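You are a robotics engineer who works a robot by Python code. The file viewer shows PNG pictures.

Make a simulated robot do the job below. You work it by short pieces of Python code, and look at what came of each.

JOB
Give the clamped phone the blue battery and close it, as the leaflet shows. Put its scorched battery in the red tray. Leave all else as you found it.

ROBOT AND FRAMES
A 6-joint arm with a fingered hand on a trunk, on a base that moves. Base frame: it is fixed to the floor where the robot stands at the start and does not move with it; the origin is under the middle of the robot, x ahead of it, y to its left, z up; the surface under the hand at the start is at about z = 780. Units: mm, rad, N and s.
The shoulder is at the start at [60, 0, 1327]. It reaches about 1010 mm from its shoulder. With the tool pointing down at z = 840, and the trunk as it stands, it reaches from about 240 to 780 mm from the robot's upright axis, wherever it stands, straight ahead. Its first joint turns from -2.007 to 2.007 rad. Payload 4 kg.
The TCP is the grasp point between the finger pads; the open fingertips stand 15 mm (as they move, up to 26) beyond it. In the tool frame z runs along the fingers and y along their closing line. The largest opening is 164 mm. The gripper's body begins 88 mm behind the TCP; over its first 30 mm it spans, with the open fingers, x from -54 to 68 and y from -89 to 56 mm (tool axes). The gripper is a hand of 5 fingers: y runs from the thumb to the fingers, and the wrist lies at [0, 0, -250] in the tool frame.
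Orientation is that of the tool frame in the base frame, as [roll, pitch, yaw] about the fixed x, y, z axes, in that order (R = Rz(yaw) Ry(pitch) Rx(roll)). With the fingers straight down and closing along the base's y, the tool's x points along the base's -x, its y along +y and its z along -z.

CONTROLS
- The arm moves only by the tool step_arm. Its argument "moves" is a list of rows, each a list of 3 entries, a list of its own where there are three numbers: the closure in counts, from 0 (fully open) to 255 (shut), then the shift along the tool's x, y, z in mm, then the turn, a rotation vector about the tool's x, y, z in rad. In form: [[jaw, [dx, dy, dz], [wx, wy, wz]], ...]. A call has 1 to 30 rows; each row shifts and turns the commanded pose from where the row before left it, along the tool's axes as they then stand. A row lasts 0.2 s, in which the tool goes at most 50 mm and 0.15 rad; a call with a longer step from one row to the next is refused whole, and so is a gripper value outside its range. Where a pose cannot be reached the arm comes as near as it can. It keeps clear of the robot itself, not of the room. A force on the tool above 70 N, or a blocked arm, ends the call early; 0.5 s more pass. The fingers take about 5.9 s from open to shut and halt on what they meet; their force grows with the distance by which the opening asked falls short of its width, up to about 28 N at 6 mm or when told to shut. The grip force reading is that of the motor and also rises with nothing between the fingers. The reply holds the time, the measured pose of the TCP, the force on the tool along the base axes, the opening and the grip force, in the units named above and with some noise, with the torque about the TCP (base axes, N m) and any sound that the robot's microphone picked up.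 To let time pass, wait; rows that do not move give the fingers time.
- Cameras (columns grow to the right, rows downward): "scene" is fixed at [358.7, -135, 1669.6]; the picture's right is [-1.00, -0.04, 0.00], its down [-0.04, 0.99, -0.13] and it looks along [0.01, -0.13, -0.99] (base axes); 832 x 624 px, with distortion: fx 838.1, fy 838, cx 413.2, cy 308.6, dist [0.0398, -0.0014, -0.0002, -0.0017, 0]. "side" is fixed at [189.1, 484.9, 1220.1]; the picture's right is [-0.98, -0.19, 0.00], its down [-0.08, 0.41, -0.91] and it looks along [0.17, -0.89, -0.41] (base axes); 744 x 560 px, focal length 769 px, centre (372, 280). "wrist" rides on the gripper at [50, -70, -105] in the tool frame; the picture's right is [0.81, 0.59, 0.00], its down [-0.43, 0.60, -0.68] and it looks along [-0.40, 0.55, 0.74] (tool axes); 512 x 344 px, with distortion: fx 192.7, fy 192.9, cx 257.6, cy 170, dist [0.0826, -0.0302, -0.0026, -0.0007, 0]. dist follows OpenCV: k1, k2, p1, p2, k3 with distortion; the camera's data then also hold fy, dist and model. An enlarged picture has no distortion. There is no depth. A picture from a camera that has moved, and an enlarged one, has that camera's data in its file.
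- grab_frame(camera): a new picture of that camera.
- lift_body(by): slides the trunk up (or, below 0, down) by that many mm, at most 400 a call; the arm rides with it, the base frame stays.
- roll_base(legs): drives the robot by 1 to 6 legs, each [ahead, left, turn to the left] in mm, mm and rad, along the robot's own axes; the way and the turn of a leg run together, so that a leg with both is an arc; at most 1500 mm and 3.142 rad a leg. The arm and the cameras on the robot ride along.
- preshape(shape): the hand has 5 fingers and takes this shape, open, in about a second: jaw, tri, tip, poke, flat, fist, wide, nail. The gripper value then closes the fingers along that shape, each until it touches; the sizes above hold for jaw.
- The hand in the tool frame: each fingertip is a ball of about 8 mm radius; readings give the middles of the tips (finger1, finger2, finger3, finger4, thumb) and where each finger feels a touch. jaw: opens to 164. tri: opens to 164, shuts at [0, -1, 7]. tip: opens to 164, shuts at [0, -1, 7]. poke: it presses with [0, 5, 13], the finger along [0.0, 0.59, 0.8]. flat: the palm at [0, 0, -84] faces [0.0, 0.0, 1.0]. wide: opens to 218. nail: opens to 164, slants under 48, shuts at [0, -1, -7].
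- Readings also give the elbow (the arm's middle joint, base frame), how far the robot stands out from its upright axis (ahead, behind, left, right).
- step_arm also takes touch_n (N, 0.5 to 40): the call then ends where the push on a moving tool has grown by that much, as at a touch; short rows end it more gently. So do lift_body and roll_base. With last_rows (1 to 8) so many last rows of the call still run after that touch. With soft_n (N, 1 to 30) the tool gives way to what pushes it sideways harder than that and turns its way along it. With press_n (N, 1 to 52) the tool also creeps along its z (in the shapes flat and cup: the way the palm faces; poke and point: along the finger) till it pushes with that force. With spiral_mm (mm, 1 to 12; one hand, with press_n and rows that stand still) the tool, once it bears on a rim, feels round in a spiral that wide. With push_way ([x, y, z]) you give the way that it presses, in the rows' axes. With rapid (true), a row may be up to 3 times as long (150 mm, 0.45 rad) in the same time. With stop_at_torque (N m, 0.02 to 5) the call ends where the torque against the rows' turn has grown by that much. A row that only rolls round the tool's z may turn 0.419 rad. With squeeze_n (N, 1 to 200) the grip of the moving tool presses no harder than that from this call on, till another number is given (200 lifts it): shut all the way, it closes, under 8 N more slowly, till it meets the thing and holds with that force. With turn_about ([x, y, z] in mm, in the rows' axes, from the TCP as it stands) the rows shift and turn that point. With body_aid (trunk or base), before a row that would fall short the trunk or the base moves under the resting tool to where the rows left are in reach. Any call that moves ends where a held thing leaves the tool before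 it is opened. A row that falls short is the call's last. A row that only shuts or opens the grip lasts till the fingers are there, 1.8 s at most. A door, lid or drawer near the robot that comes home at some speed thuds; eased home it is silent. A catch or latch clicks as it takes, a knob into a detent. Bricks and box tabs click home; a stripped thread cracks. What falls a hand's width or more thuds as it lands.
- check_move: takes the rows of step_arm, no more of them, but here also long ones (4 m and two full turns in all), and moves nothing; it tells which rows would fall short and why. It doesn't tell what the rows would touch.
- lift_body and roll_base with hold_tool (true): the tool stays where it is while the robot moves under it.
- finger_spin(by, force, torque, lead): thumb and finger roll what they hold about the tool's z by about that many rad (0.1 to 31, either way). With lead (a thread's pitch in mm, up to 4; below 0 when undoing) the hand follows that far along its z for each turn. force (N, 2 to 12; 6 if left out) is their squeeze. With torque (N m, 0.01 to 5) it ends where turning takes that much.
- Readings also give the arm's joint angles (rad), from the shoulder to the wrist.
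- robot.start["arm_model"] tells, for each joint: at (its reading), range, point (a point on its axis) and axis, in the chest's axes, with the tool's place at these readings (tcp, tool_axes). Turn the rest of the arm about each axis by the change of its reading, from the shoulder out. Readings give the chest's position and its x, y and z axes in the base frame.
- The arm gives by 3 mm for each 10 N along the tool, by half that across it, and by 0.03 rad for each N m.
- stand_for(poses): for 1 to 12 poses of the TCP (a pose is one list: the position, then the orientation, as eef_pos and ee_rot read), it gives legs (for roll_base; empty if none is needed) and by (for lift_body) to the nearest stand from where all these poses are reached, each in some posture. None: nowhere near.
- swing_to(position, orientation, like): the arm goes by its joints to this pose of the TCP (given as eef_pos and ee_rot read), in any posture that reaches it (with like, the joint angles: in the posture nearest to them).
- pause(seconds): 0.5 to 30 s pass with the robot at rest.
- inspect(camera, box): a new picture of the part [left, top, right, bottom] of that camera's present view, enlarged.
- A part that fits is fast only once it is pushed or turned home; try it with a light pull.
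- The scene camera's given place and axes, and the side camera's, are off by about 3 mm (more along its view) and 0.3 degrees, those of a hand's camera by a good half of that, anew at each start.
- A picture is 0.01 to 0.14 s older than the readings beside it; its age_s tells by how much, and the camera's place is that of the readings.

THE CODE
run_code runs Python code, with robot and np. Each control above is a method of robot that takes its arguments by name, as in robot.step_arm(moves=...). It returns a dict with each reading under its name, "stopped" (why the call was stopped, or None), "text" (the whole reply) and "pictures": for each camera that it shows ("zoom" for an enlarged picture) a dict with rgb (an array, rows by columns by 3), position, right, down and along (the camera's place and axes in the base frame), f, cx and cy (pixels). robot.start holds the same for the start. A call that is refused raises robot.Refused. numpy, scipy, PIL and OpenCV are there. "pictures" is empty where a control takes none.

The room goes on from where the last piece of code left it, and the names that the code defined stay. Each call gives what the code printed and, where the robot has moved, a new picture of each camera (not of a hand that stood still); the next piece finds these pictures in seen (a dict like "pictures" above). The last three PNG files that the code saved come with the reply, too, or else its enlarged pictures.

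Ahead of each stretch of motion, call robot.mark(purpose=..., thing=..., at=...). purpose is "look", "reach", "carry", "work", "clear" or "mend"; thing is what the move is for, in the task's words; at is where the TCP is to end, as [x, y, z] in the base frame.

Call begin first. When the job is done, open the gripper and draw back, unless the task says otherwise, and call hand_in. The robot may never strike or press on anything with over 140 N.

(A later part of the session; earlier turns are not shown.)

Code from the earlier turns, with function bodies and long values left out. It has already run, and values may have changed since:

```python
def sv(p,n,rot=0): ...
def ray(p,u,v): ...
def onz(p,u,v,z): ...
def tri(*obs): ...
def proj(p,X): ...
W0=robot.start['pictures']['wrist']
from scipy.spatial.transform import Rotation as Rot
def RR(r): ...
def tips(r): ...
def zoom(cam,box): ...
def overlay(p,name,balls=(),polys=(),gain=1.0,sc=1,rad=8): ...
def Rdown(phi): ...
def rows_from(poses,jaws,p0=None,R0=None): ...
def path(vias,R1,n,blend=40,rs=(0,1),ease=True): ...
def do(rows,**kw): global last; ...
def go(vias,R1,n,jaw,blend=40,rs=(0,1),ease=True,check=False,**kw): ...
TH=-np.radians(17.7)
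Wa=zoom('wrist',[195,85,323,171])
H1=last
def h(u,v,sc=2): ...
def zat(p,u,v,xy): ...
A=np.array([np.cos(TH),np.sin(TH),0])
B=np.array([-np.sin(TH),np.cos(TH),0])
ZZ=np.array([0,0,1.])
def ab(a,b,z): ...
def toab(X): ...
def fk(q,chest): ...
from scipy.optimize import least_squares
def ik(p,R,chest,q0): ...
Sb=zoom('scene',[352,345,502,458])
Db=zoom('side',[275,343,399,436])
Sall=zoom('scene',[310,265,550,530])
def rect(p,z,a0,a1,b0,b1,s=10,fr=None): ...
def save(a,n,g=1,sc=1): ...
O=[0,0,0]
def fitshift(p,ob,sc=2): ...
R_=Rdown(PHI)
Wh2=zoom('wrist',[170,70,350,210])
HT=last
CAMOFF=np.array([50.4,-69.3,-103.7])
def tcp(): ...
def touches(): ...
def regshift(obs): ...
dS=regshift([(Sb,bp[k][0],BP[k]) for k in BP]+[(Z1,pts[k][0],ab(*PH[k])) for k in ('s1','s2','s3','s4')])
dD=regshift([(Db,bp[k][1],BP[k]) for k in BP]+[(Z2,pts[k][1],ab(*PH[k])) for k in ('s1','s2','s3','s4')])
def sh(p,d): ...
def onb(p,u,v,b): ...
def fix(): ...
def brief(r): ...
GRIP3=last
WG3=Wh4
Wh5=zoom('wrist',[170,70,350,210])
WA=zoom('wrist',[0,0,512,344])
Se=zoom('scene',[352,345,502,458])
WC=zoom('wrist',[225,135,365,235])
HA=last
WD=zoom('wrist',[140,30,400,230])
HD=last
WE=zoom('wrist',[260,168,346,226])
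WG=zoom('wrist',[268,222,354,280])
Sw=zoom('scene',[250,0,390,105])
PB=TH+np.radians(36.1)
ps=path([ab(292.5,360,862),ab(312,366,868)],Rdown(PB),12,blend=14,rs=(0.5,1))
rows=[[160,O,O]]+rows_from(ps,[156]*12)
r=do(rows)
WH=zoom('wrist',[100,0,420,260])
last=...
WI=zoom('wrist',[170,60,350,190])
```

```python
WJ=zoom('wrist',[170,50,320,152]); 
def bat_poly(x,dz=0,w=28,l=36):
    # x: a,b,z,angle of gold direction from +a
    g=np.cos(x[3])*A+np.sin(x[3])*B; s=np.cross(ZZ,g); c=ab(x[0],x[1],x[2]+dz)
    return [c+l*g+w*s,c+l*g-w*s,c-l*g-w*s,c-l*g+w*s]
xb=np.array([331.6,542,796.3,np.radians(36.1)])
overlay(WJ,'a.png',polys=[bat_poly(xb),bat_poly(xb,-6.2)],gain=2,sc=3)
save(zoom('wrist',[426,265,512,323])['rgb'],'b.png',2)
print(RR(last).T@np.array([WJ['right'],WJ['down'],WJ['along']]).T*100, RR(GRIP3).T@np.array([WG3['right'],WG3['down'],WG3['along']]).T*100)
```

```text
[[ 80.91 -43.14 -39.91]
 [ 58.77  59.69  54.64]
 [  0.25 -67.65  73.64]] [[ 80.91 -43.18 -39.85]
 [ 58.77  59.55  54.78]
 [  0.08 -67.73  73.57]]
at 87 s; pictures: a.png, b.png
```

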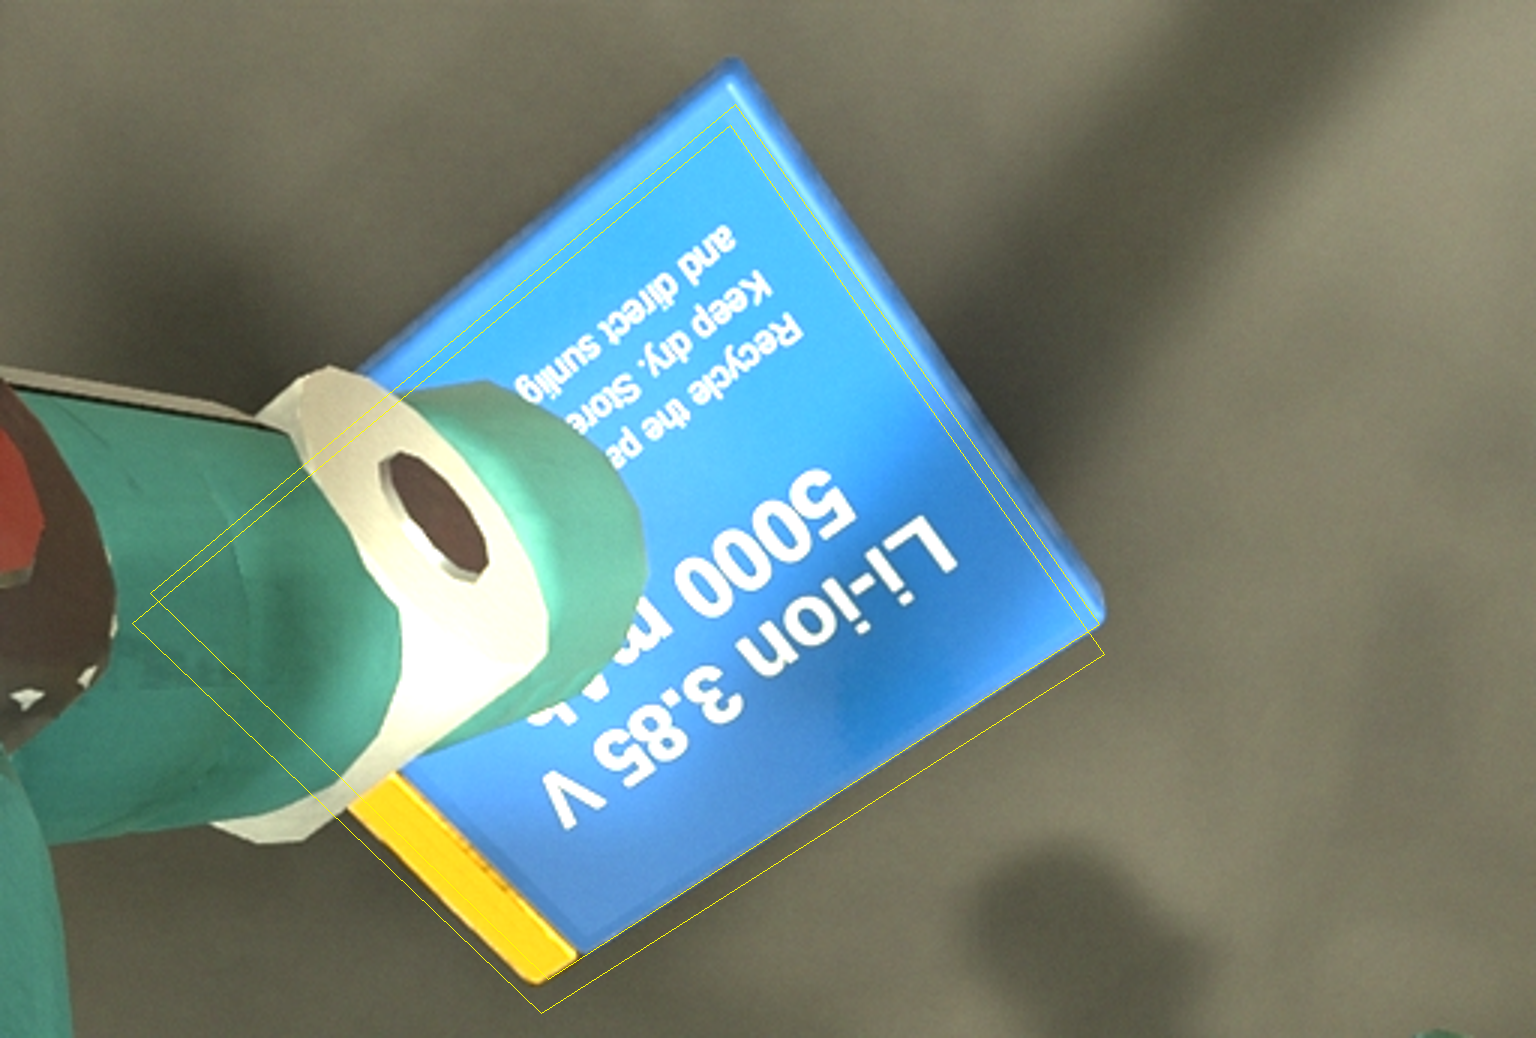

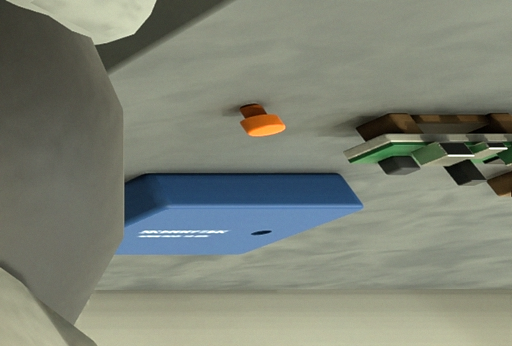

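```python
from scipy import ndimage as ndi
from scipy.optimize import minimize
RTC=np.mean([RR(q).T@np.array([w['right'],w['down'],w['along']]).T for q,w in [(last,WJ),(GRIP3,WG3),(H1,Wa),(HT,Wh2),(HD,WD),(HA,WA),(robot.start,W0)]],axis=0)
u_,_,v_=np.linalg.svd(RTC); RTC=u_@v_
def wcam(p,pos,R):
    q=dict(p); q['position']=np.array(pos)+R@CAMOFF; M=R@RTC; q['right'],q['down'],q['along']=M[:,0],M[:,1],M[:,2]; return q
Sr=sh(Sb,dS); Ser=sh(Se,dS)
imb=rect(Sr,809,-35,35,-35,48,12); ime=rect(Ser,805.3,-35,35,-35,48,12)
save(np.hstack([np.clip(imb*1.3,0,255),np.clip(ime*3.,0,255)]),'a.png')
def edges(pr,x0,s,thr):
    g=ndi.gaussian_filter1d(pr.astype(float),1.0,order=1); out=[]
    for i in range(1,len(g)-1):
        if abs(g[i])>thr and abs(g[i])>=abs(g[i-1]) and abs(g[i])>abs(g[i+1]):
            a_,b_,c_=abs(g[i-1]),abs(g[i]),abs(g[i+1]); out.append((round(x0+(i+.5*(a_-c_)/(a_-2*b_+c_))/s,2),round(g[i],1)))
    return [(float(a_),float(b_)) for a_,b_ in out]
print('bat a',edges(imb[190:230].mean(axis=(0,2)),-35,12,2.5))
print('gold a',edges(imb[90:120].mean(axis=(0,2)),-35,12,3))
print('bat b',edges(imb[:,120:150].mean(axis=(1,2)),-35,12,2.5))
print('bay a',edges(ime[150:250].mean(axis=(0,2)),-35,12,1.2))
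print('bay a',edges(ime[750:850].mean(axis=(0,2)),-35,12,1.2))
print('bay b',edges(ime[:,120:220].mean(axis=(1,2)),-35,12,1.2))
```

```text
bat a [(-34.92, -6.6), (-34.6, 4.2), (-33.27, 3.4), (-30.46, -8.2), (-30.13, 5.1), (-28.31, -8.2), (-27.72, 11.9), (-27.22, 2.7), (-26.74, 5.0), (-25.76, 25.1), (-25.42, -3.3), (26.12, -11.6), (27.03, -6.7), (28.15, -14.3), (28.58, 8.6), (30.53, -8.3), (30.91, 10.3), (33.78, -4.2)]
gold a [(-34.91, -5.9), (-34.58, 3.9), (-33.27, 3.2), (-30.45, -7.0), (-30.12, 4.5), (-28.32, -6.2), (-27.64, 3.1), (-27.21, 16.8), (-26.69, 42.4), (27.01, -40.2), (27.59, -3.1), (28.05, -14.0), (28.68, 6.2), (30.54, -7.4), (30.9, 9.6), (33.8, -3.4)]
bat b [(-32.58, -9.2), (-32.24, 6.2), (-30.46, -5.1), (-29.79, 3.2), (-29.52, 4.5), (-28.96, 42.2), (-24.07, -43.7), (-23.2, -5.5), (-22.85, 3.6), (-22.02, 6.5), (-20.54, 23.8), (39.31, -13.1), (40.72, -6.8), (41.81, -12.0), (42.42, 10.0), (44.25, -8.8), (44.62, 10.8)]
bay a [(-34.8, 6.3), (-33.74, -3.9), (-33.45, 5.1), (-30.92, 1.5), (-30.63, -12.3), (-30.3, 7.8), (-28.47, -9.5), (-28.03, 12.0), (28.08, 1.4), (28.42, -13.0), (28.76, 8.7), (30.63, -9.0), (31.0, 10.9), (33.88, -4.2), (34.17, 1.9)]
bay a [(-34.88, 5.8), (-33.81, -3.4), (-33.52, 4.5), (-31.01, 1.4), (-30.71, -11.4), (-30.39, 7.5), (-28.55, -8.9), (-28.1, 11.1), (28.36, -11.9), (28.7, 7.9), (30.57, -8.9), (30.94, 9.7), (33.84, -2.8)]
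bay b [(-33.15, 1.5), (-32.82, -14.5), (-32.48, 10.2), (-30.67, -8.7), (-30.18, 11.9), (41.83, 1.5), (42.16, -13.6), (42.52, 10.0), (44.35, -9.3), (44.72, 10.7)]
at 87 s; pictures: a.png
```

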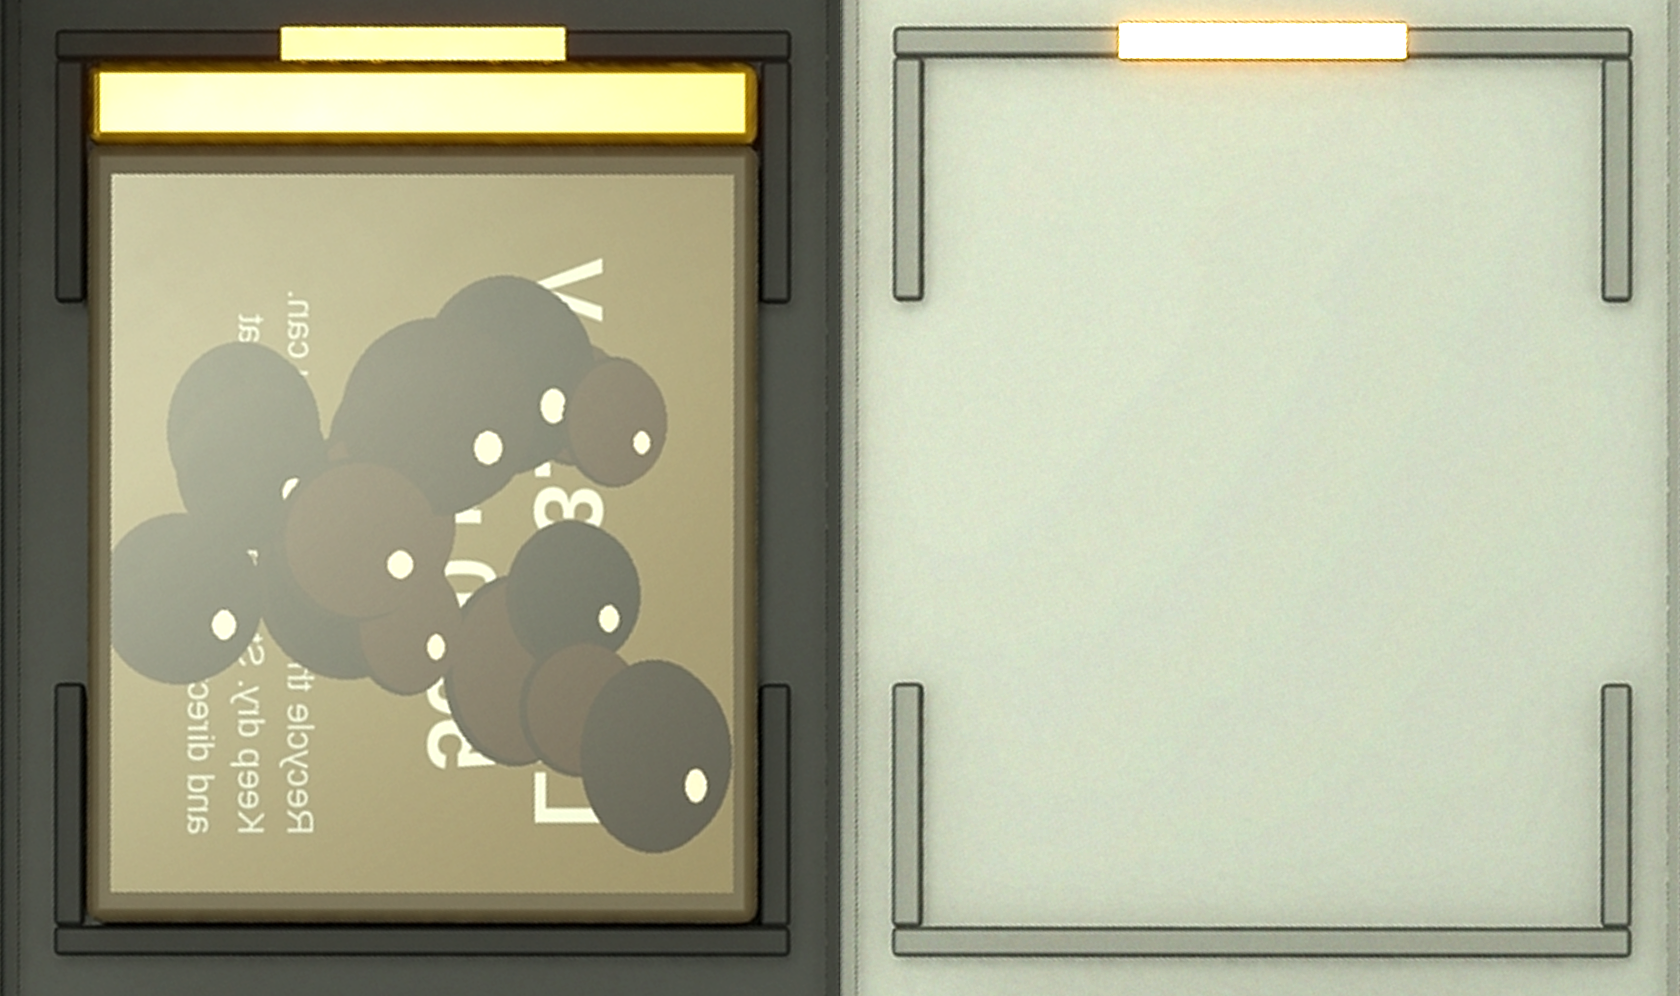

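```python
S_=12
aa,bb=np.meshgrid(np.arange(-35,35,1/S_),np.arange(-35,48,1/S_))
mk=np.zeros(imb.shape[:2],bool)
for (x0,x1,y0,y1) in [(178,322,692,845),(282,316,285,362),(232,270,305,338),(572,612,250,298),(590,612,298,326),(526,578,782,832),(420,446,690,776),(420,470,750,778),(528,612,484,516)]: mk[y0:y1,x0:x1]=True
tw=imb.min(axis=2).astype(float); bg=ndi.grey_opening(ndi.gaussian_filter(tw,1),size=(21,21)); tm=np.clip((tw-bg)/np.maximum(175-bg,20),0,1)
KS=1.005
TB=dict(a=(aa-0.18)*KS,b=(bb-6.08)*KS,t=tm,m=mk,s=S_)
def txt(p):
    w=p['rgb'].min(axis=2).astype(float); return w
def fit_planar(views,T,posef,x0,sigs=(1.2,0.5,0.2),vis=None,chan=txt,verbose=True):
    # posef(x)->(origin,ea,eb); maximises the correlation of the rectified picture with the template
    x=np.array(x0,float); st=2
    a_,b_,t_,m_=T['a'][::st,::st],T['b'][::st,::st],T['t'][::st,::st],T['m'][::st,::st]; s=T['s']/st
    ims=[chan(p).astype(np.float32) for p in views]
    for sg in sigs:
        bp_=lambda im: ndi.gaussian_filter(im,sg*s)-ndi.gaussian_filter(im,max(3*sg,1.2)*s)
        tt=bp_(t_)
        def f(x):
            o,ea,eb=posef(x); X=o+a_.reshape(-1,1)*ea+b_.reshape(-1,1)*eb; out=[]
            for k,(p,im) in enumerate(zip(views,ims)):
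                uv=proj(p,X); v=ndi.map_coordinates(im,[uv[:,1],uv[:,0]],order=1,mode='nearest').reshape(a_.shape).astype(float)
                mm=m_ if vis is None or vis[k] is None else m_&vis[k](a_,b_)
                v=bp_(v)[mm]; t=tt[mm]; v=v-v.mean(); t=t-t.mean()
                out.append(v/np.linalg.norm(v)-t/np.linalg.norm(t))
            return np.concatenate(out)
        def jac(x):
            return np.array([(f(x+0.03*e)-f(x-0.03*e))/0.06 for e in np.eye(len(x))]).T
        r_=least_squares(f,x,jac=jac,max_nfev=25,xtol=1e-6); x=r_.x
    if verbose: print('fit',x,'ncc',round(1-r_.cost/len(views),3))
    return x
def batpose_tool(Rt):
    # battery level in the world; x = tool x,y,z of the top's middle, yaw (deg, about up)
    up=Rt.T@ZZ
    def pf(x):
        ea=np.array([0,1.,0]); ea=ea-up*(ea@up); ea/=np.linalg.norm(ea); ea=Rot.from_rotvec(up*np.radians(x[3])).apply(ea)
        return x[:3],ea,np.cross(up,ea)
    return pf
def tw_(p): return wcam(p,[0,0,0],np.eye(3))
nothumb=lambda a,b: ~((a<0)&(b<0))
print('old, grip that worked'); xo=fit_planar([tw_(WG3)],TB,batpose_tool(RR(GRIP3)),[0,-5,13.5,0],vis=[nothumb])
print('old, lifted'); xo2=fit_planar([tw_(Wh5)],TB,batpose_tool(RR(GRIP3)),[0,-5,13.5,0],vis=[nothumb])
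x0=RR(last).T@(ab(331.8,539.2,796)-last['eef_pos']); print(x0)
print('blue'); xn=fit_planar([tw_(WJ)],TB,batpose_tool(RR(last)),np.r_[x0,0],vis=[nothumb])
print(toab(last['eef_pos']+RR(last)@xn[:3]))
```

```text
old, grip that worked
fit [-0.51 -5.4  13.38  0.13] ncc 0.983
old, lifted
fit [-0.55 -6.05 13.12 -0.05] ncc 0.979
[-20.1  -17.07  71.25]
blue
fit [-19.12 -17.24  69.03  -0.43] ncc 0.961
[331.11 538.48 798.22]
at 87 s; pictures: none, as the robot has not moved
```

```python
def grip_target(xn,goal,tilt=-0.012):
    R=RR(last); o,ea,eb=batpose_tool(R)(xn); c=np.array(last['eef_pos'])+R@o; ea=R@ea; eb=R@eb
    Rg=np.array([eb,ea,-ZZ]).T@Rot.from_rotvec([tilt,0,0]).as_matrix()
    return c-Rg@np.array(goal),Rg
pg,Rg=grip_target(xn,[0,-5.4,12.4]); print(toab(pg),toab(pg+Rg@[-113,-37,-10]))
robot.mark(purpose='reach',thing="the blue battery",at=list(pg))
r=go([pg+[0,0,30],pg+[0,0,11]],Rg,7,156,blend=15); fix()
WK=zoom('wrist',[190,70,330,190]); save(WK['rgb'],'a.png',2,2)
xn=fit_planar([tw_(WK)],TB,batpose_tool(RR(last)),[0,-5.4,23.4,0],vis=[nothumb])
print(toab(last['eef_pos']+RR(last)@xn[:3]))
```

```text
[328.04 542.74 810.68] [441.43 578.65 820.24]
t: 88.9
eef_pos: [822.3, 259.2, 822.1]
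ee_rot: [3.132, -0.001, -2.828]
ft_force: [-0.2, -0.3, 0.1]
torque: [-0.01, 0.01, -0.01]
gripper_width: 63.4
grip_force: 0.1
shape: tri
fingertips: [[113.1, -37.2, -10.4], [23.3, 31.7, 7.4], [-22.7, 32.0, 6.9], [-112.1, -36.6, -10.7], [0.4, -40.5, 7.5]]
joint angles: [-0.124, 1.25, 0.0, 0.836, 0.012, 1.056, -1.766]
tcp ab [330.05 542.57 822.51] cam [330.25 543.83 822.92] raw [329.84 541.31 822.1 ]
fit [ 0.77 -4.52 24.14  0.1 ] ncc 0.955
[331.9  538.63 798.33]
at 89 s; pictures: scene, wrist, side, a.png
```

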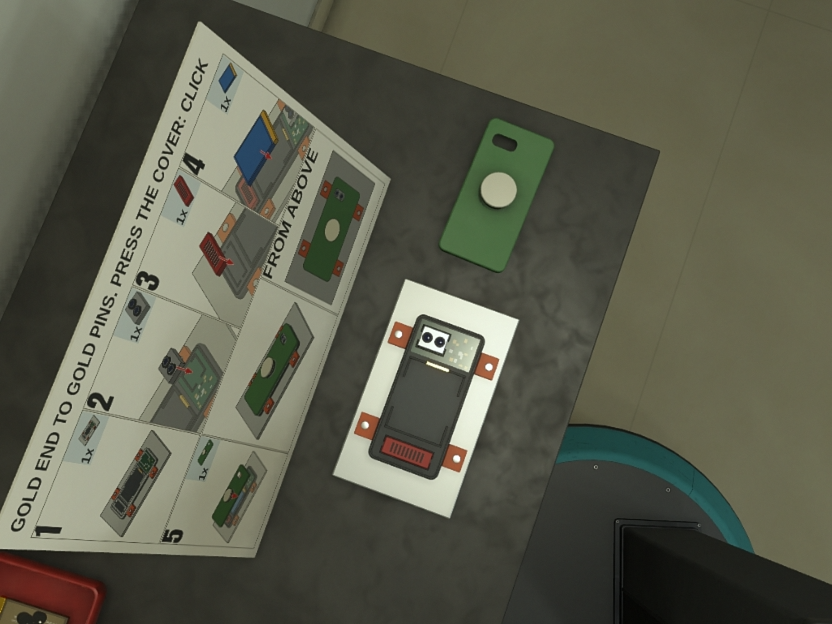

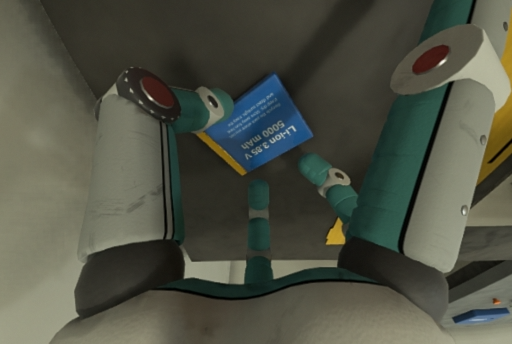

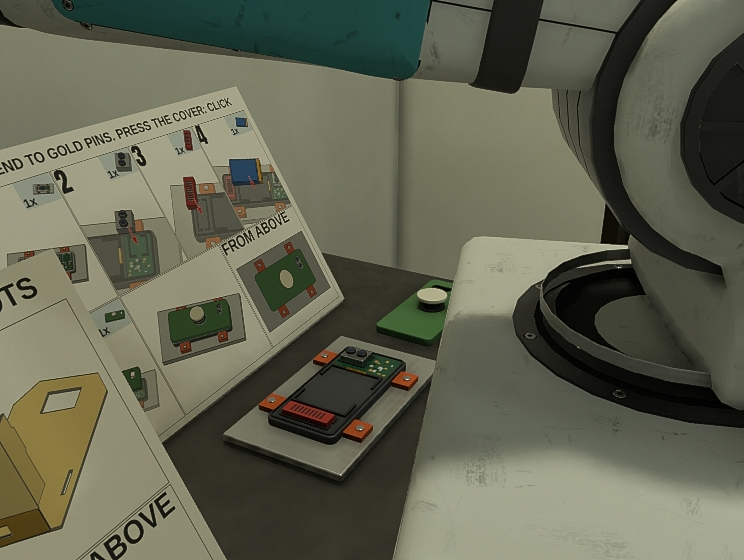

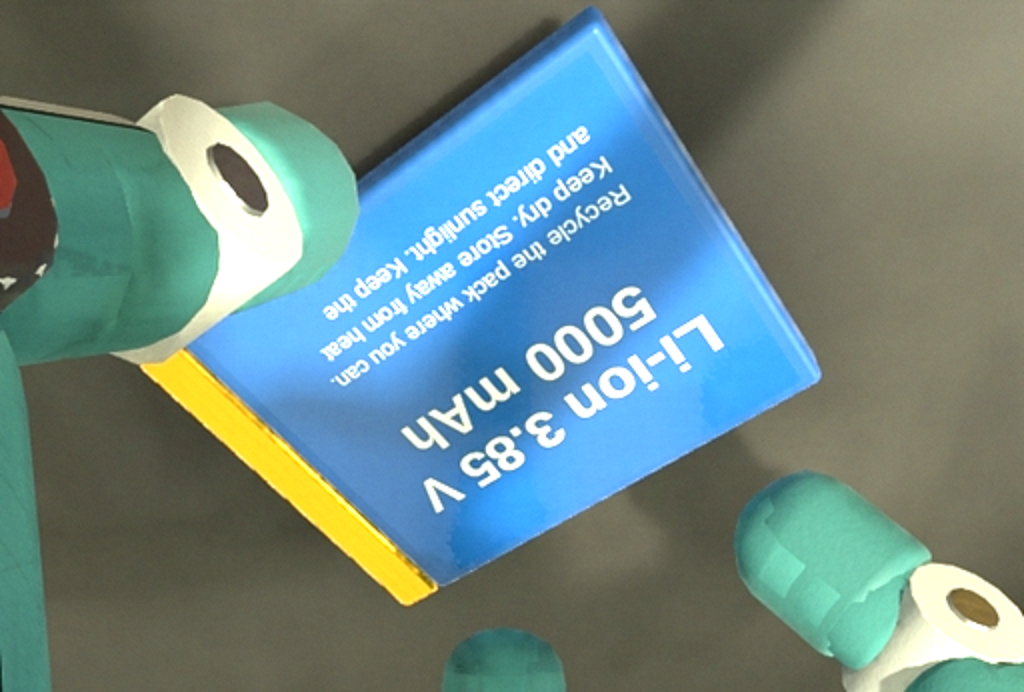

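```python
xn=fit_planar([tw_(WK)],TB,batpose_tool(RR(last)),xn,sigs=(.4,.2))
o,ea,eb=batpose_tool(RR(last))(xn)
X=o+TB['a'].reshape(-1,1)*ea+TB['b'].reshape(-1,1)*eb; uv=proj(tw_(WK),X)
v=ndi.map_coordinates(txt(WK),[uv[:,1],uv[:,0]],order=3,mode='nearest').reshape(aa.shape)
bg=ndi.grey_opening(ndi.gaussian_filter(v,2),size=(25,25)); t2=v-bg; t2/=np.maximum(ndi.gaussian_filter(ndi.maximum_filter(t2,91),30),30)
m2=np.zeros_like(mk); m2[270:850,175:325]=True; m2[235:850,415:620]=True
TB2=dict(TB,t=np.clip(t2,0,1.2),m=m2)
save(np.dstack([TB2['t']*200,TB['t']*200,m2*80]),'c.png')
pg,Rg=grip_target(xn,[0,-5.4,12.3])
r=go([pg],Rg,5,160); fix()
WL=zoom('wrist',[190,80,330,200])
xn=fit_planar([tw_(WL)],TB2,batpose_tool(RR(last)),[0,-5.4,12.4,0],vis=[nothumb])
if abs(xn[2]-12.3)<0.8 and abs(xn[1]+5.4)<1.6:
    r=do([[200,O,O]]*3,squeeze_n=12); fix()
    WL=zoom('wrist',[190,80,330,200])
    nothumb2=lambda a,b: ~((a<0)&(b<10))
    xn=fit_planar([tw_(WL)],TB2,batpose_tool(RR(last)),[0,-5.4,12.4,0],vis=[nothumb2])
save(WL['rgb'],'a.png',2,2)
```

```text
fit [ 0.77 -4.51 24.14  0.12] ncc 0.955
t: 90.2
eef_pos: [819.4, 261.7, 810.6]
ee_rot: [3.132, -0.001, -2.828]
ft_force: [-0.4, 0.3, 0.0]
torque: [-0.03, 0.02, 0.0]
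gripper_width: 61.9
grip_force: 0.1
shape: tri
fingertips: [[111.8, -36.0, -10.4], [23.1, 30.8, 6.2], [-22.2, 30.9, 5.5], [-112.1, -36.6, -10.7], [-0.2, -37.8, 7.1]]
touch: [-, -, -, -, [-0.1, -33.1, 11.3]]
joint angles: [-0.126, 1.265, 0.0, 0.838, 0.012, 1.038, -1.765]
tcp ab [327.06 542.88 810.61] cam [327.81 542.94 810.62] raw [326.32 542.81 810.6 ]
fit [-0.59 -6.19 12.38  0.13] ncc 0.982
t: 91.7
eef_pos: [820.2, 262.2, 811.5]
ee_rot: [3.133, 0.001, -2.828]
ft_force: [-0.1, -0.4, 2.9]
mean force: [0.33, 0.14, 2.5]
torque: [-0.1, -0.06, 0.02]
gripper_width: 52.4
grip_force: 11.2
shape: tri
fingertips: [[102.3, -34.4, -3.1], [17.0, 26.9, 6.2], [-16.8, 26.3, 5.9], [-101.4, -32.8, -1.9], [-0.2, -32.1, 5.1]]
touch: [-, [19.8, 21.8, 13.6], [-18.6, 22.4, 14.8], -, [1.0, -32.8, 13.6]]
joint angles: [-0.126, 1.262, 0.0, 0.843, 0.009, 1.035, -1.763]
tcp ab [327.02 542.9  811.77] cam [327.11 542.27 812.05] raw [326.93 543.53 811.5 ]
fit [-0.81 -6.77 12.82  0.26] ncc 0.977
at 92 s; pictures: scene, wrist, side, c.png, a.png
```

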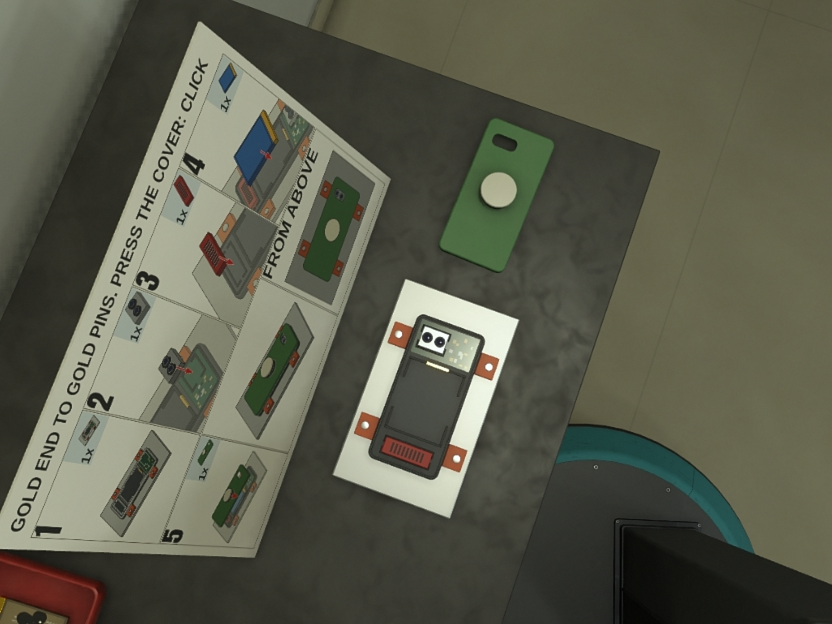

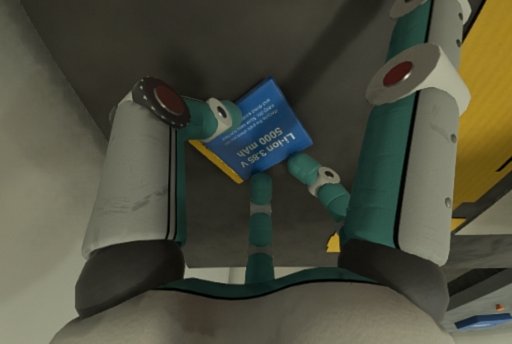

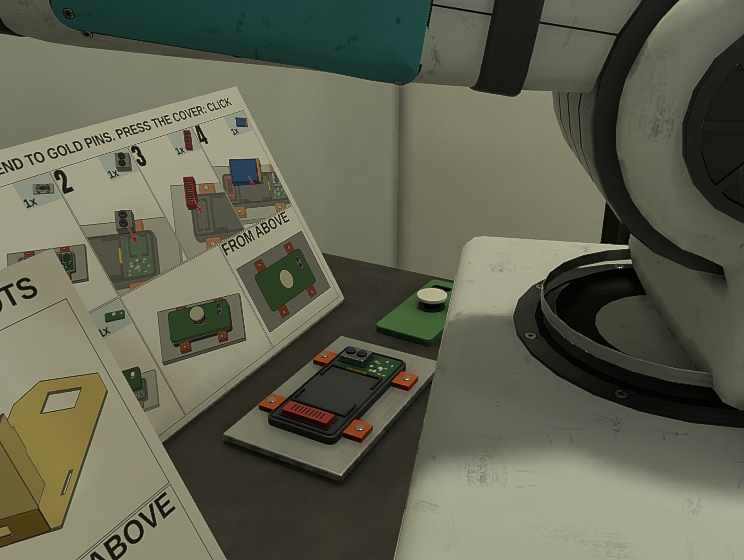

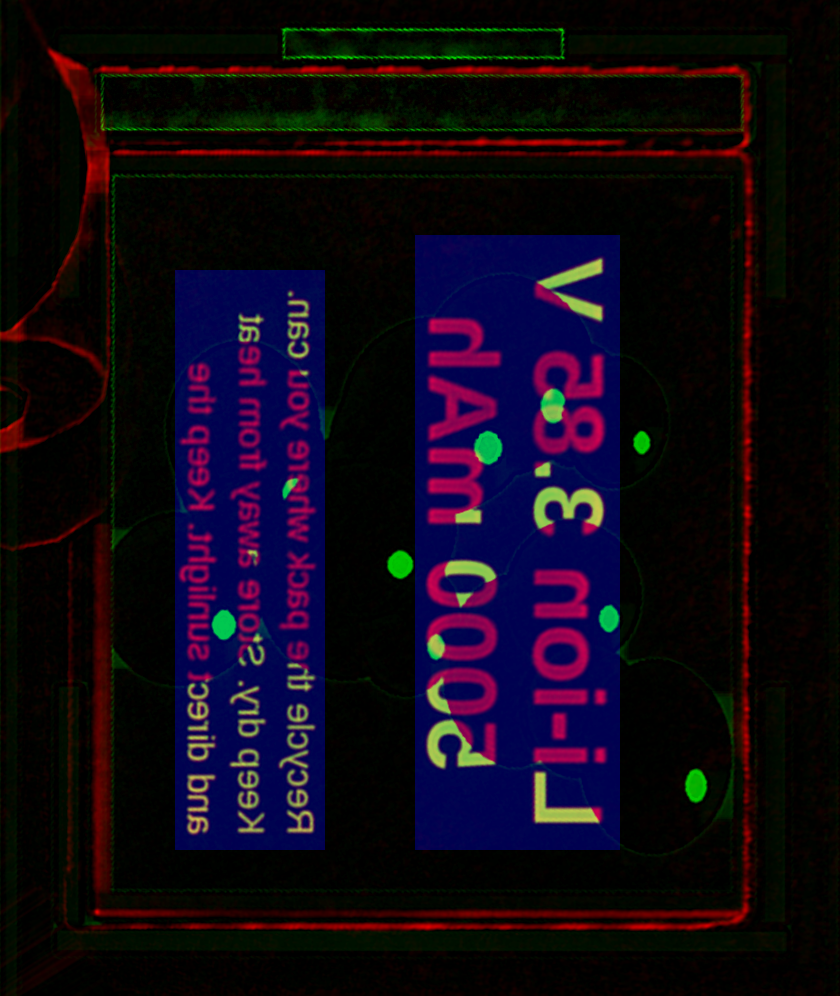

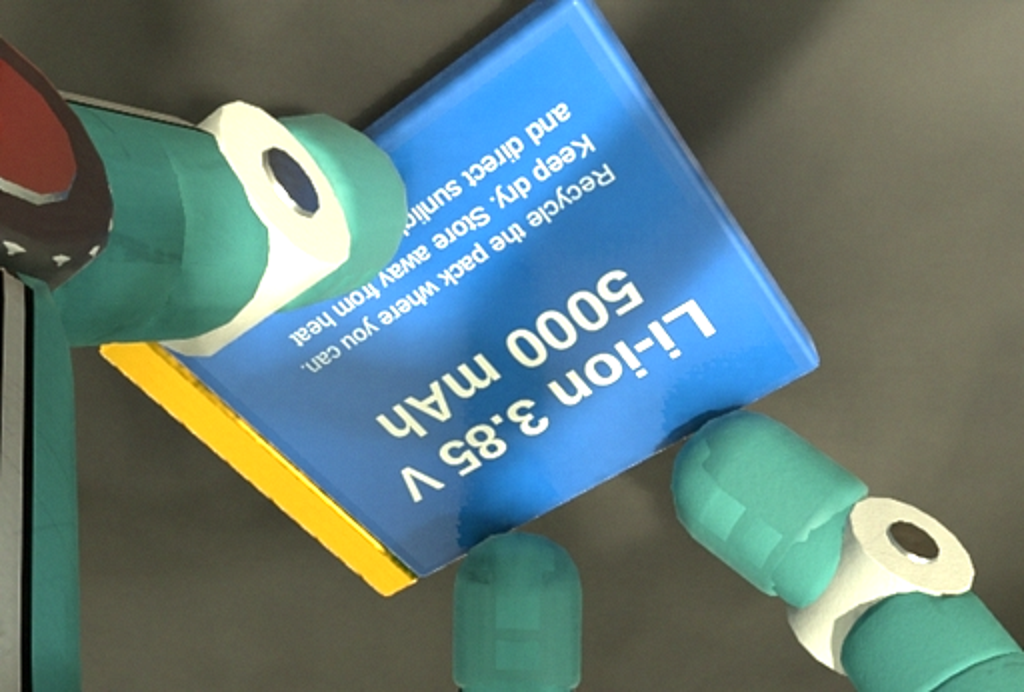

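```python
robot.mark(purpose='carry',thing="the blue battery",at=list(ab(6,6,820)))
r=do([[200,[0,0,-d],O] for d in (.5,.5,.6,.8,1,1.5,2,2.5,2)]); fix()
WM=zoom('wrist',[190,80,330,200]); save(WM['rgb'],'a.png',2,2)
xh=fit_planar([tw_(WM)],TB2,batpose_tool(RR(last)),xn,vis=[nothumb2])
```

```text
t: 94.0
eef_pos: [819.0, 261.1, 821.5]
ee_rot: [3.128, 0.002, -2.827]
ft_force: [0.3, -0.3, 0.0]
torque: [-0.01, 0.02, 0.02]
gripper_width: 50.9
grip_force: 12.2
shape: tri
fingertips: [[95.7, -31.9, 3.1], [16.1, 26.9, 5.4], [-14.7, 26.3, 5.1], [-88.8, -29.4, 5.0], [0.0, -31.3, 6.4]]
touch: [-, [17.7, 22.3, 14.5], [-18.5, 21.5, 14.3], -, [-0.7, -34.5, 14.1]]
joint angles: [-0.124, 1.232, 0.0, 0.873, 0.017, 1.037, -1.77]
tcp ab [326.15 541.91 822.08] cam [326.19 541.71 822.65] raw [326.12 542.11 821.5 ]
fit [-0.67 -7.54 12.2  -0.03] ncc 0.951
at 94 s; pictures: scene, wrist, side, a.png
```

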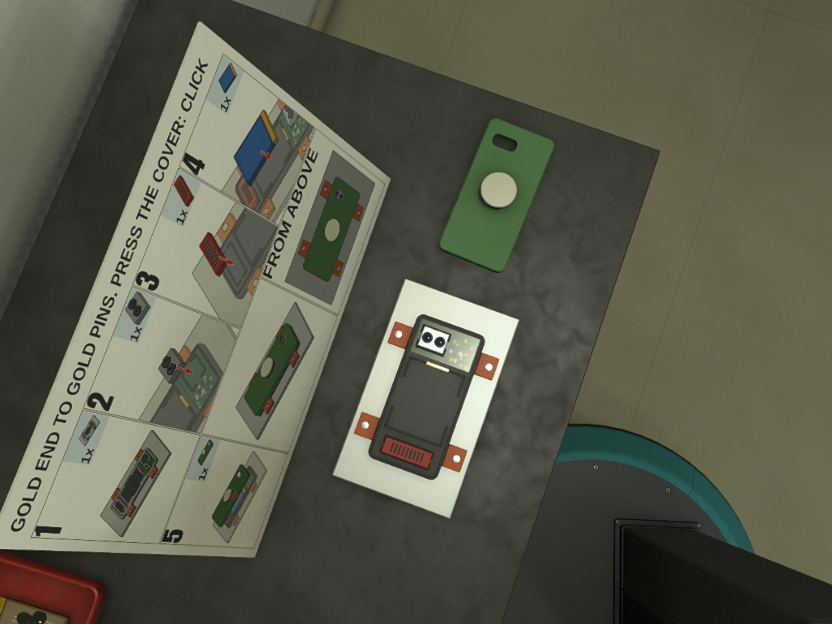

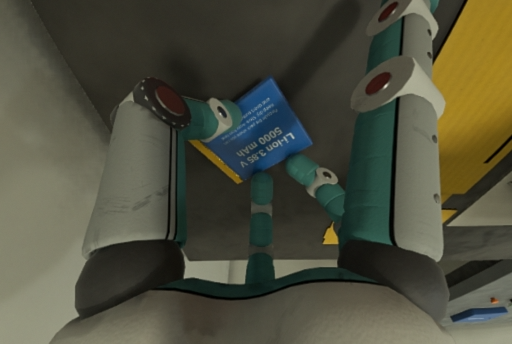

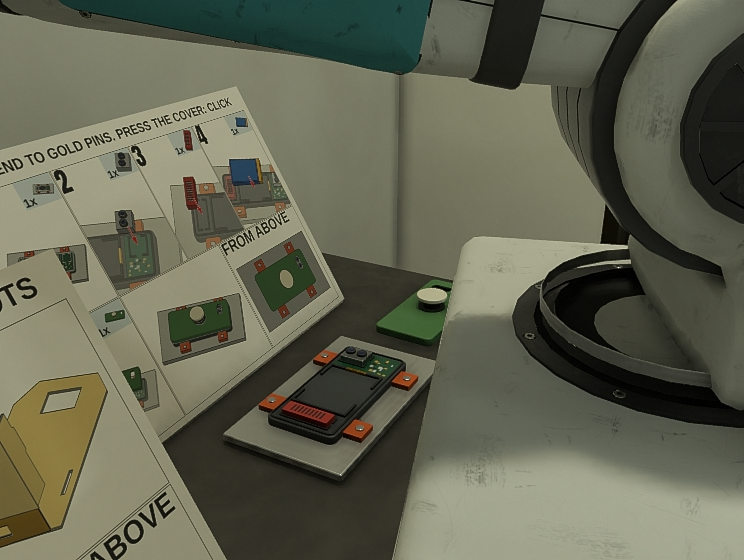

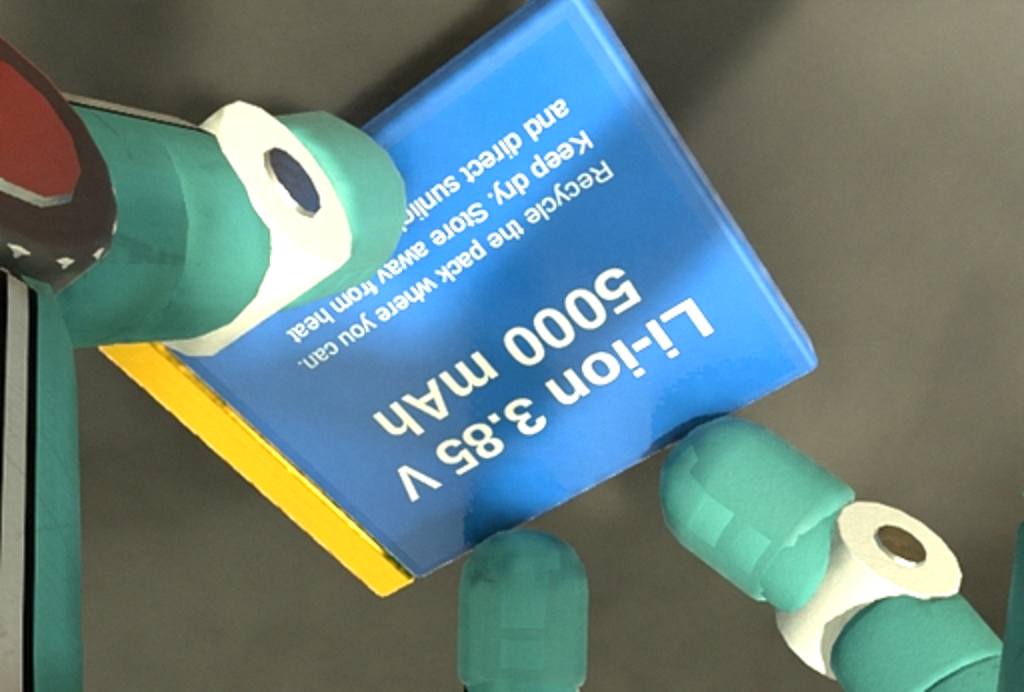

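```python
robot.mark(purpose='carry',thing="the blue battery",at=list(ab(7,6.5,819.5)))
TL=Rot.from_rotvec([-0.012,0,0]).as_matrix()
V=[ab(318,533,880),ab(200,390,1075),ab(150,260,1080)]
go(V,Rdown(TH-0.25)@TL,28,200,blend=[30,60],rs=(0.15,1),check=True)
r=go(V,Rdown(TH-0.25)@TL,28,200,blend=[30,60],rs=(0.15,1))
if not r['stopped'] and 'out of reach' not in r['text']:
    V=[ab(70,110,1075),ab(7,5,895),ab(7,5,836)]
    r=go(V,R_@TL,28,200,blend=[70,40],rs=(0,0.8))
fix()
WN=zoom('wrist',[170,10,380,220]); save(WN['rgb'],'a.png',2,2)
Dn=zoom('side',[275,330,399,423]); save(Dn['rgb'],'b.png',2.4)
```

```text
25.720861410969203 0.04711634267374611
every row is in reach
fingertips at the last pose, as now bent (base frame): [[469.0, 71.0, 1075.0], [567.0, 77.0, 1074.0], [593.0, 61.0, 1074.0], [627.0, -25.0, 1074.0], [550.0, 19.0, 1072.0]]
t: 100.6
eef_pos: [566.9, 45.4, 1079.4]
ee_rot: [3.128, -0.003, 2.586]
ft_force: [0.2, 0.3, -0.7]
torque: [0.0, 0.0, 0.03]
gripper_width: 50.9
grip_force: 12.4
shape: tri
fingertips: [[95.6, -31.7, 2.6], [16.1, 26.9, 5.4], [-14.7, 26.3, 5.1], [-88.8, -29.4, 5.0], [0.0, -31.3, 6.4]]
touch: [-, [17.6, 21.9, 14.4], [-18.1, 22.0, 14.0], -, [0.1, -33.8, 15.6]]
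joint angles: [0.271, 0.192, 0.0, 1.92, 0.017, 1.026, -1.292]
t: 107.1
eef_pos: [352.5, -154.1, 836.4]
ee_rot: [3.128, 0.004, 1.266]
ft_force: [-0.3, 0.0, -0.4]
torque: [0.01, 0.02, -0.02]
gripper_width: 50.9
grip_force: 12.3
shape: tri
fingertips: [[96.7, -31.8, 1.6], [16.1, 26.9, 5.4], [-14.7, 26.3, 5.1], [-88.8, -29.4, 5.0], [0.0, -31.3, 6.4]]
touch: [-, [17.9, 22.4, 14.1], [-18.4, 22.8, 14.1], -, [-0.1, -34.1, 14.6]]
joint angles: [0.925, 0.541, 0.0, 2.225, 0.012, 0.363, -0.63]
tcp ab [  8.39   5.1  836.58] cam [  8.85   5.46 836.75] raw [  7.94   4.74 836.4 ]
at 107 s; pictures: scene, wrist, side, a.png, b.png
```

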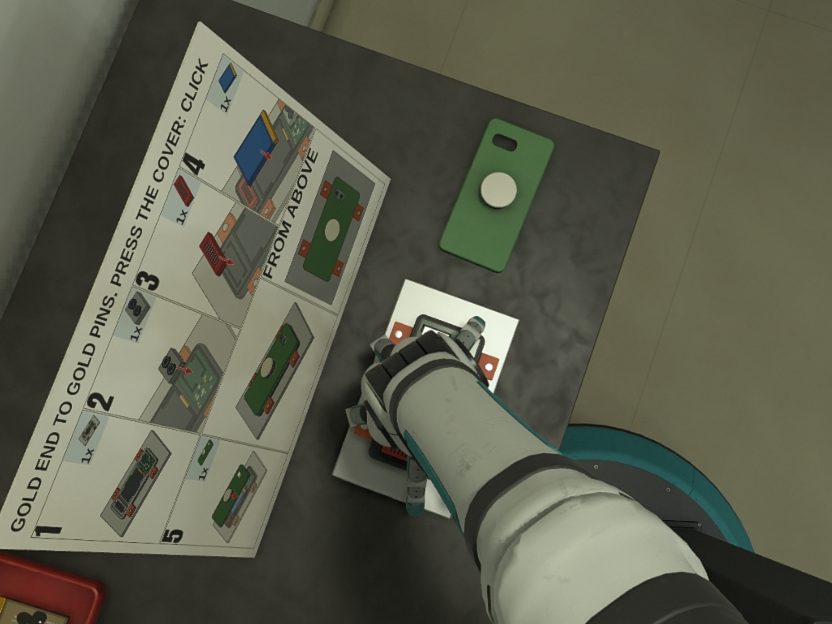

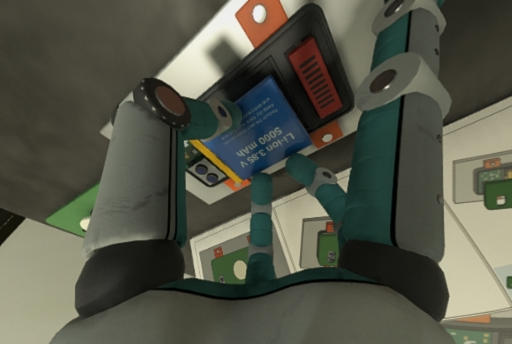

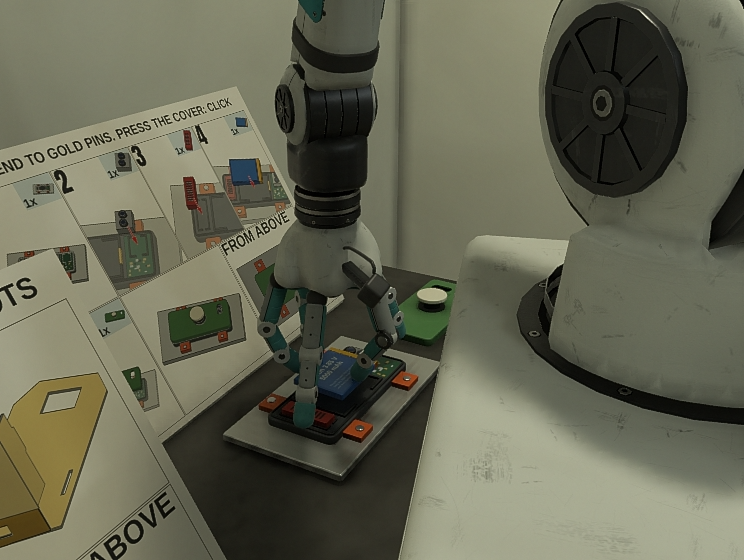

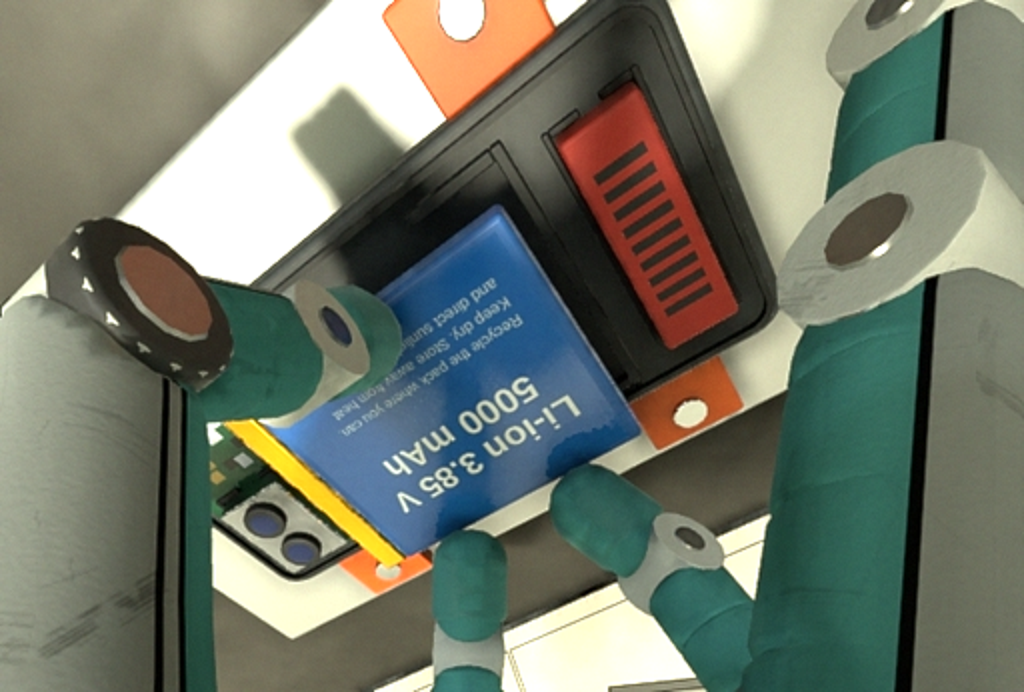

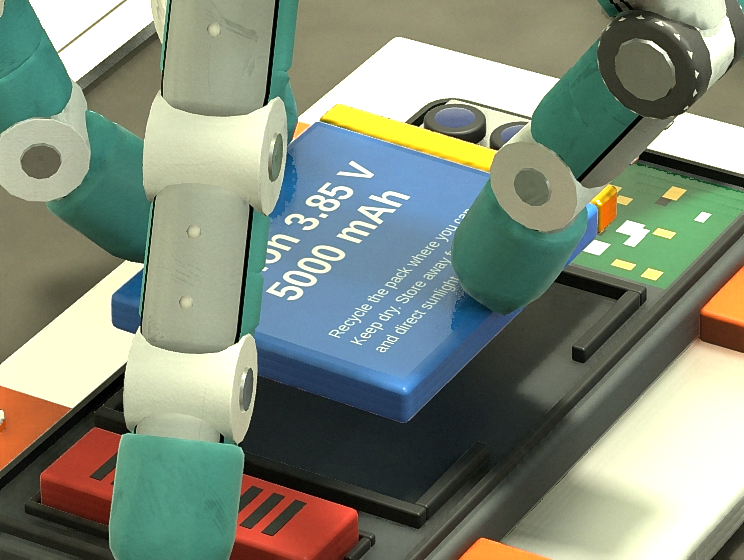

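```python
TBp=dict(TB,a=TB['a']/KS,b=TB['b']/KS); TB2p=dict(TB2,a=TB['a']/KS,b=TB['b']/KS)
def batpose_ph(x):
    x=np.r_[x,np.zeros(6-len(x))]
    Q=Rot.from_rotvec(np.radians(x[3])*ZZ+np.radians(x[4])*A+np.radians(x[5])*B)
    return ab(0.18+x[0],6.08+x[1],809.0+x[2]),Q.apply(A),Q.apply(B)
def campose(p,Rt,x):
    return wcam(p,ab(*x[:3]),Rot.from_euler('z',np.radians(x[3])).as_matrix()@Rt)
# reference: old battery seated
xr=fit_planar([tw_(Wh2)],TBp,batpose_tool(RR(HT)),[0,-3,11,0])
o,ea,eb=batpose_tool(RR(HT))(xr); Rref=np.array([A,B,ZZ]).T@np.array([ea,eb,np.cross(ea,eb)]); pref=ab(0.18,6.08,809)-Rref@o
Wref=wcam(Wh2,pref,Rref); print('ref tcp',toab(pref))
Dref=sh(Db,dD)
print('side check old',fit_planar([Wref,Dref],TBp,batpose_ph,[0,0,0,0,0,0],sigs=(.5,.2)))
for nm,o in dict(spk1=[(Wref,*h(757,66)),(Dref,297,422)],spk2=[(Wref,*h(939,241)),(Dref,91,398)],l1=[(Wref,*h(276,621)),(Dref,454,40)],l2=[(Wref,*h(220,578)),(Dref,521,58)],s1=[(Wref,*h(411,644)),(Dref,297,72)],d1=[(Wref,*h(713,396)),(Dref,181,284)],d2=[(Wref,*h(482,247)),(Dref,428,308)]).items():
    X,e=tri(*o); print(nm,toab(X),e)
save(np.hstack([rect(Wref,808,-65,65,-75,75,5),rect(sh(Sall,dS),808,-65,65,-75,75,5)]),'a.png',2)
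```

```text
fit [ 0.86 -4.27 10.64 -0.31] ncc 0.982
ref tcp [  4.42   5.33 819.66]
fit [ 0.06  0.01 -0.04 -0.03  0.08  0.03] ncc 0.979
side check old [ 0.06  0.01 -0.04 -0.03  0.08  0.03]
spk1 [-16.13  56.34 809.76] [0.66, 0.66]
spk2 [ 16.91  65.65 809.48] [0.01, 0.01]
l1 [ 20.04 -55.01 812.9 ] [0.09, 0.09]
l2 [  5.63 -53.65 813.87] [0.05, 0.05]
s1 [ 50.53 -50.3  800.49] [0.08, 0.08]
d1 [ 22.93  30.38 808.93] [0.01, 0.01]
d2 [-16.24  17.06 808.75] [0.03, 0.03]
at 107 s; pictures: a.png
```

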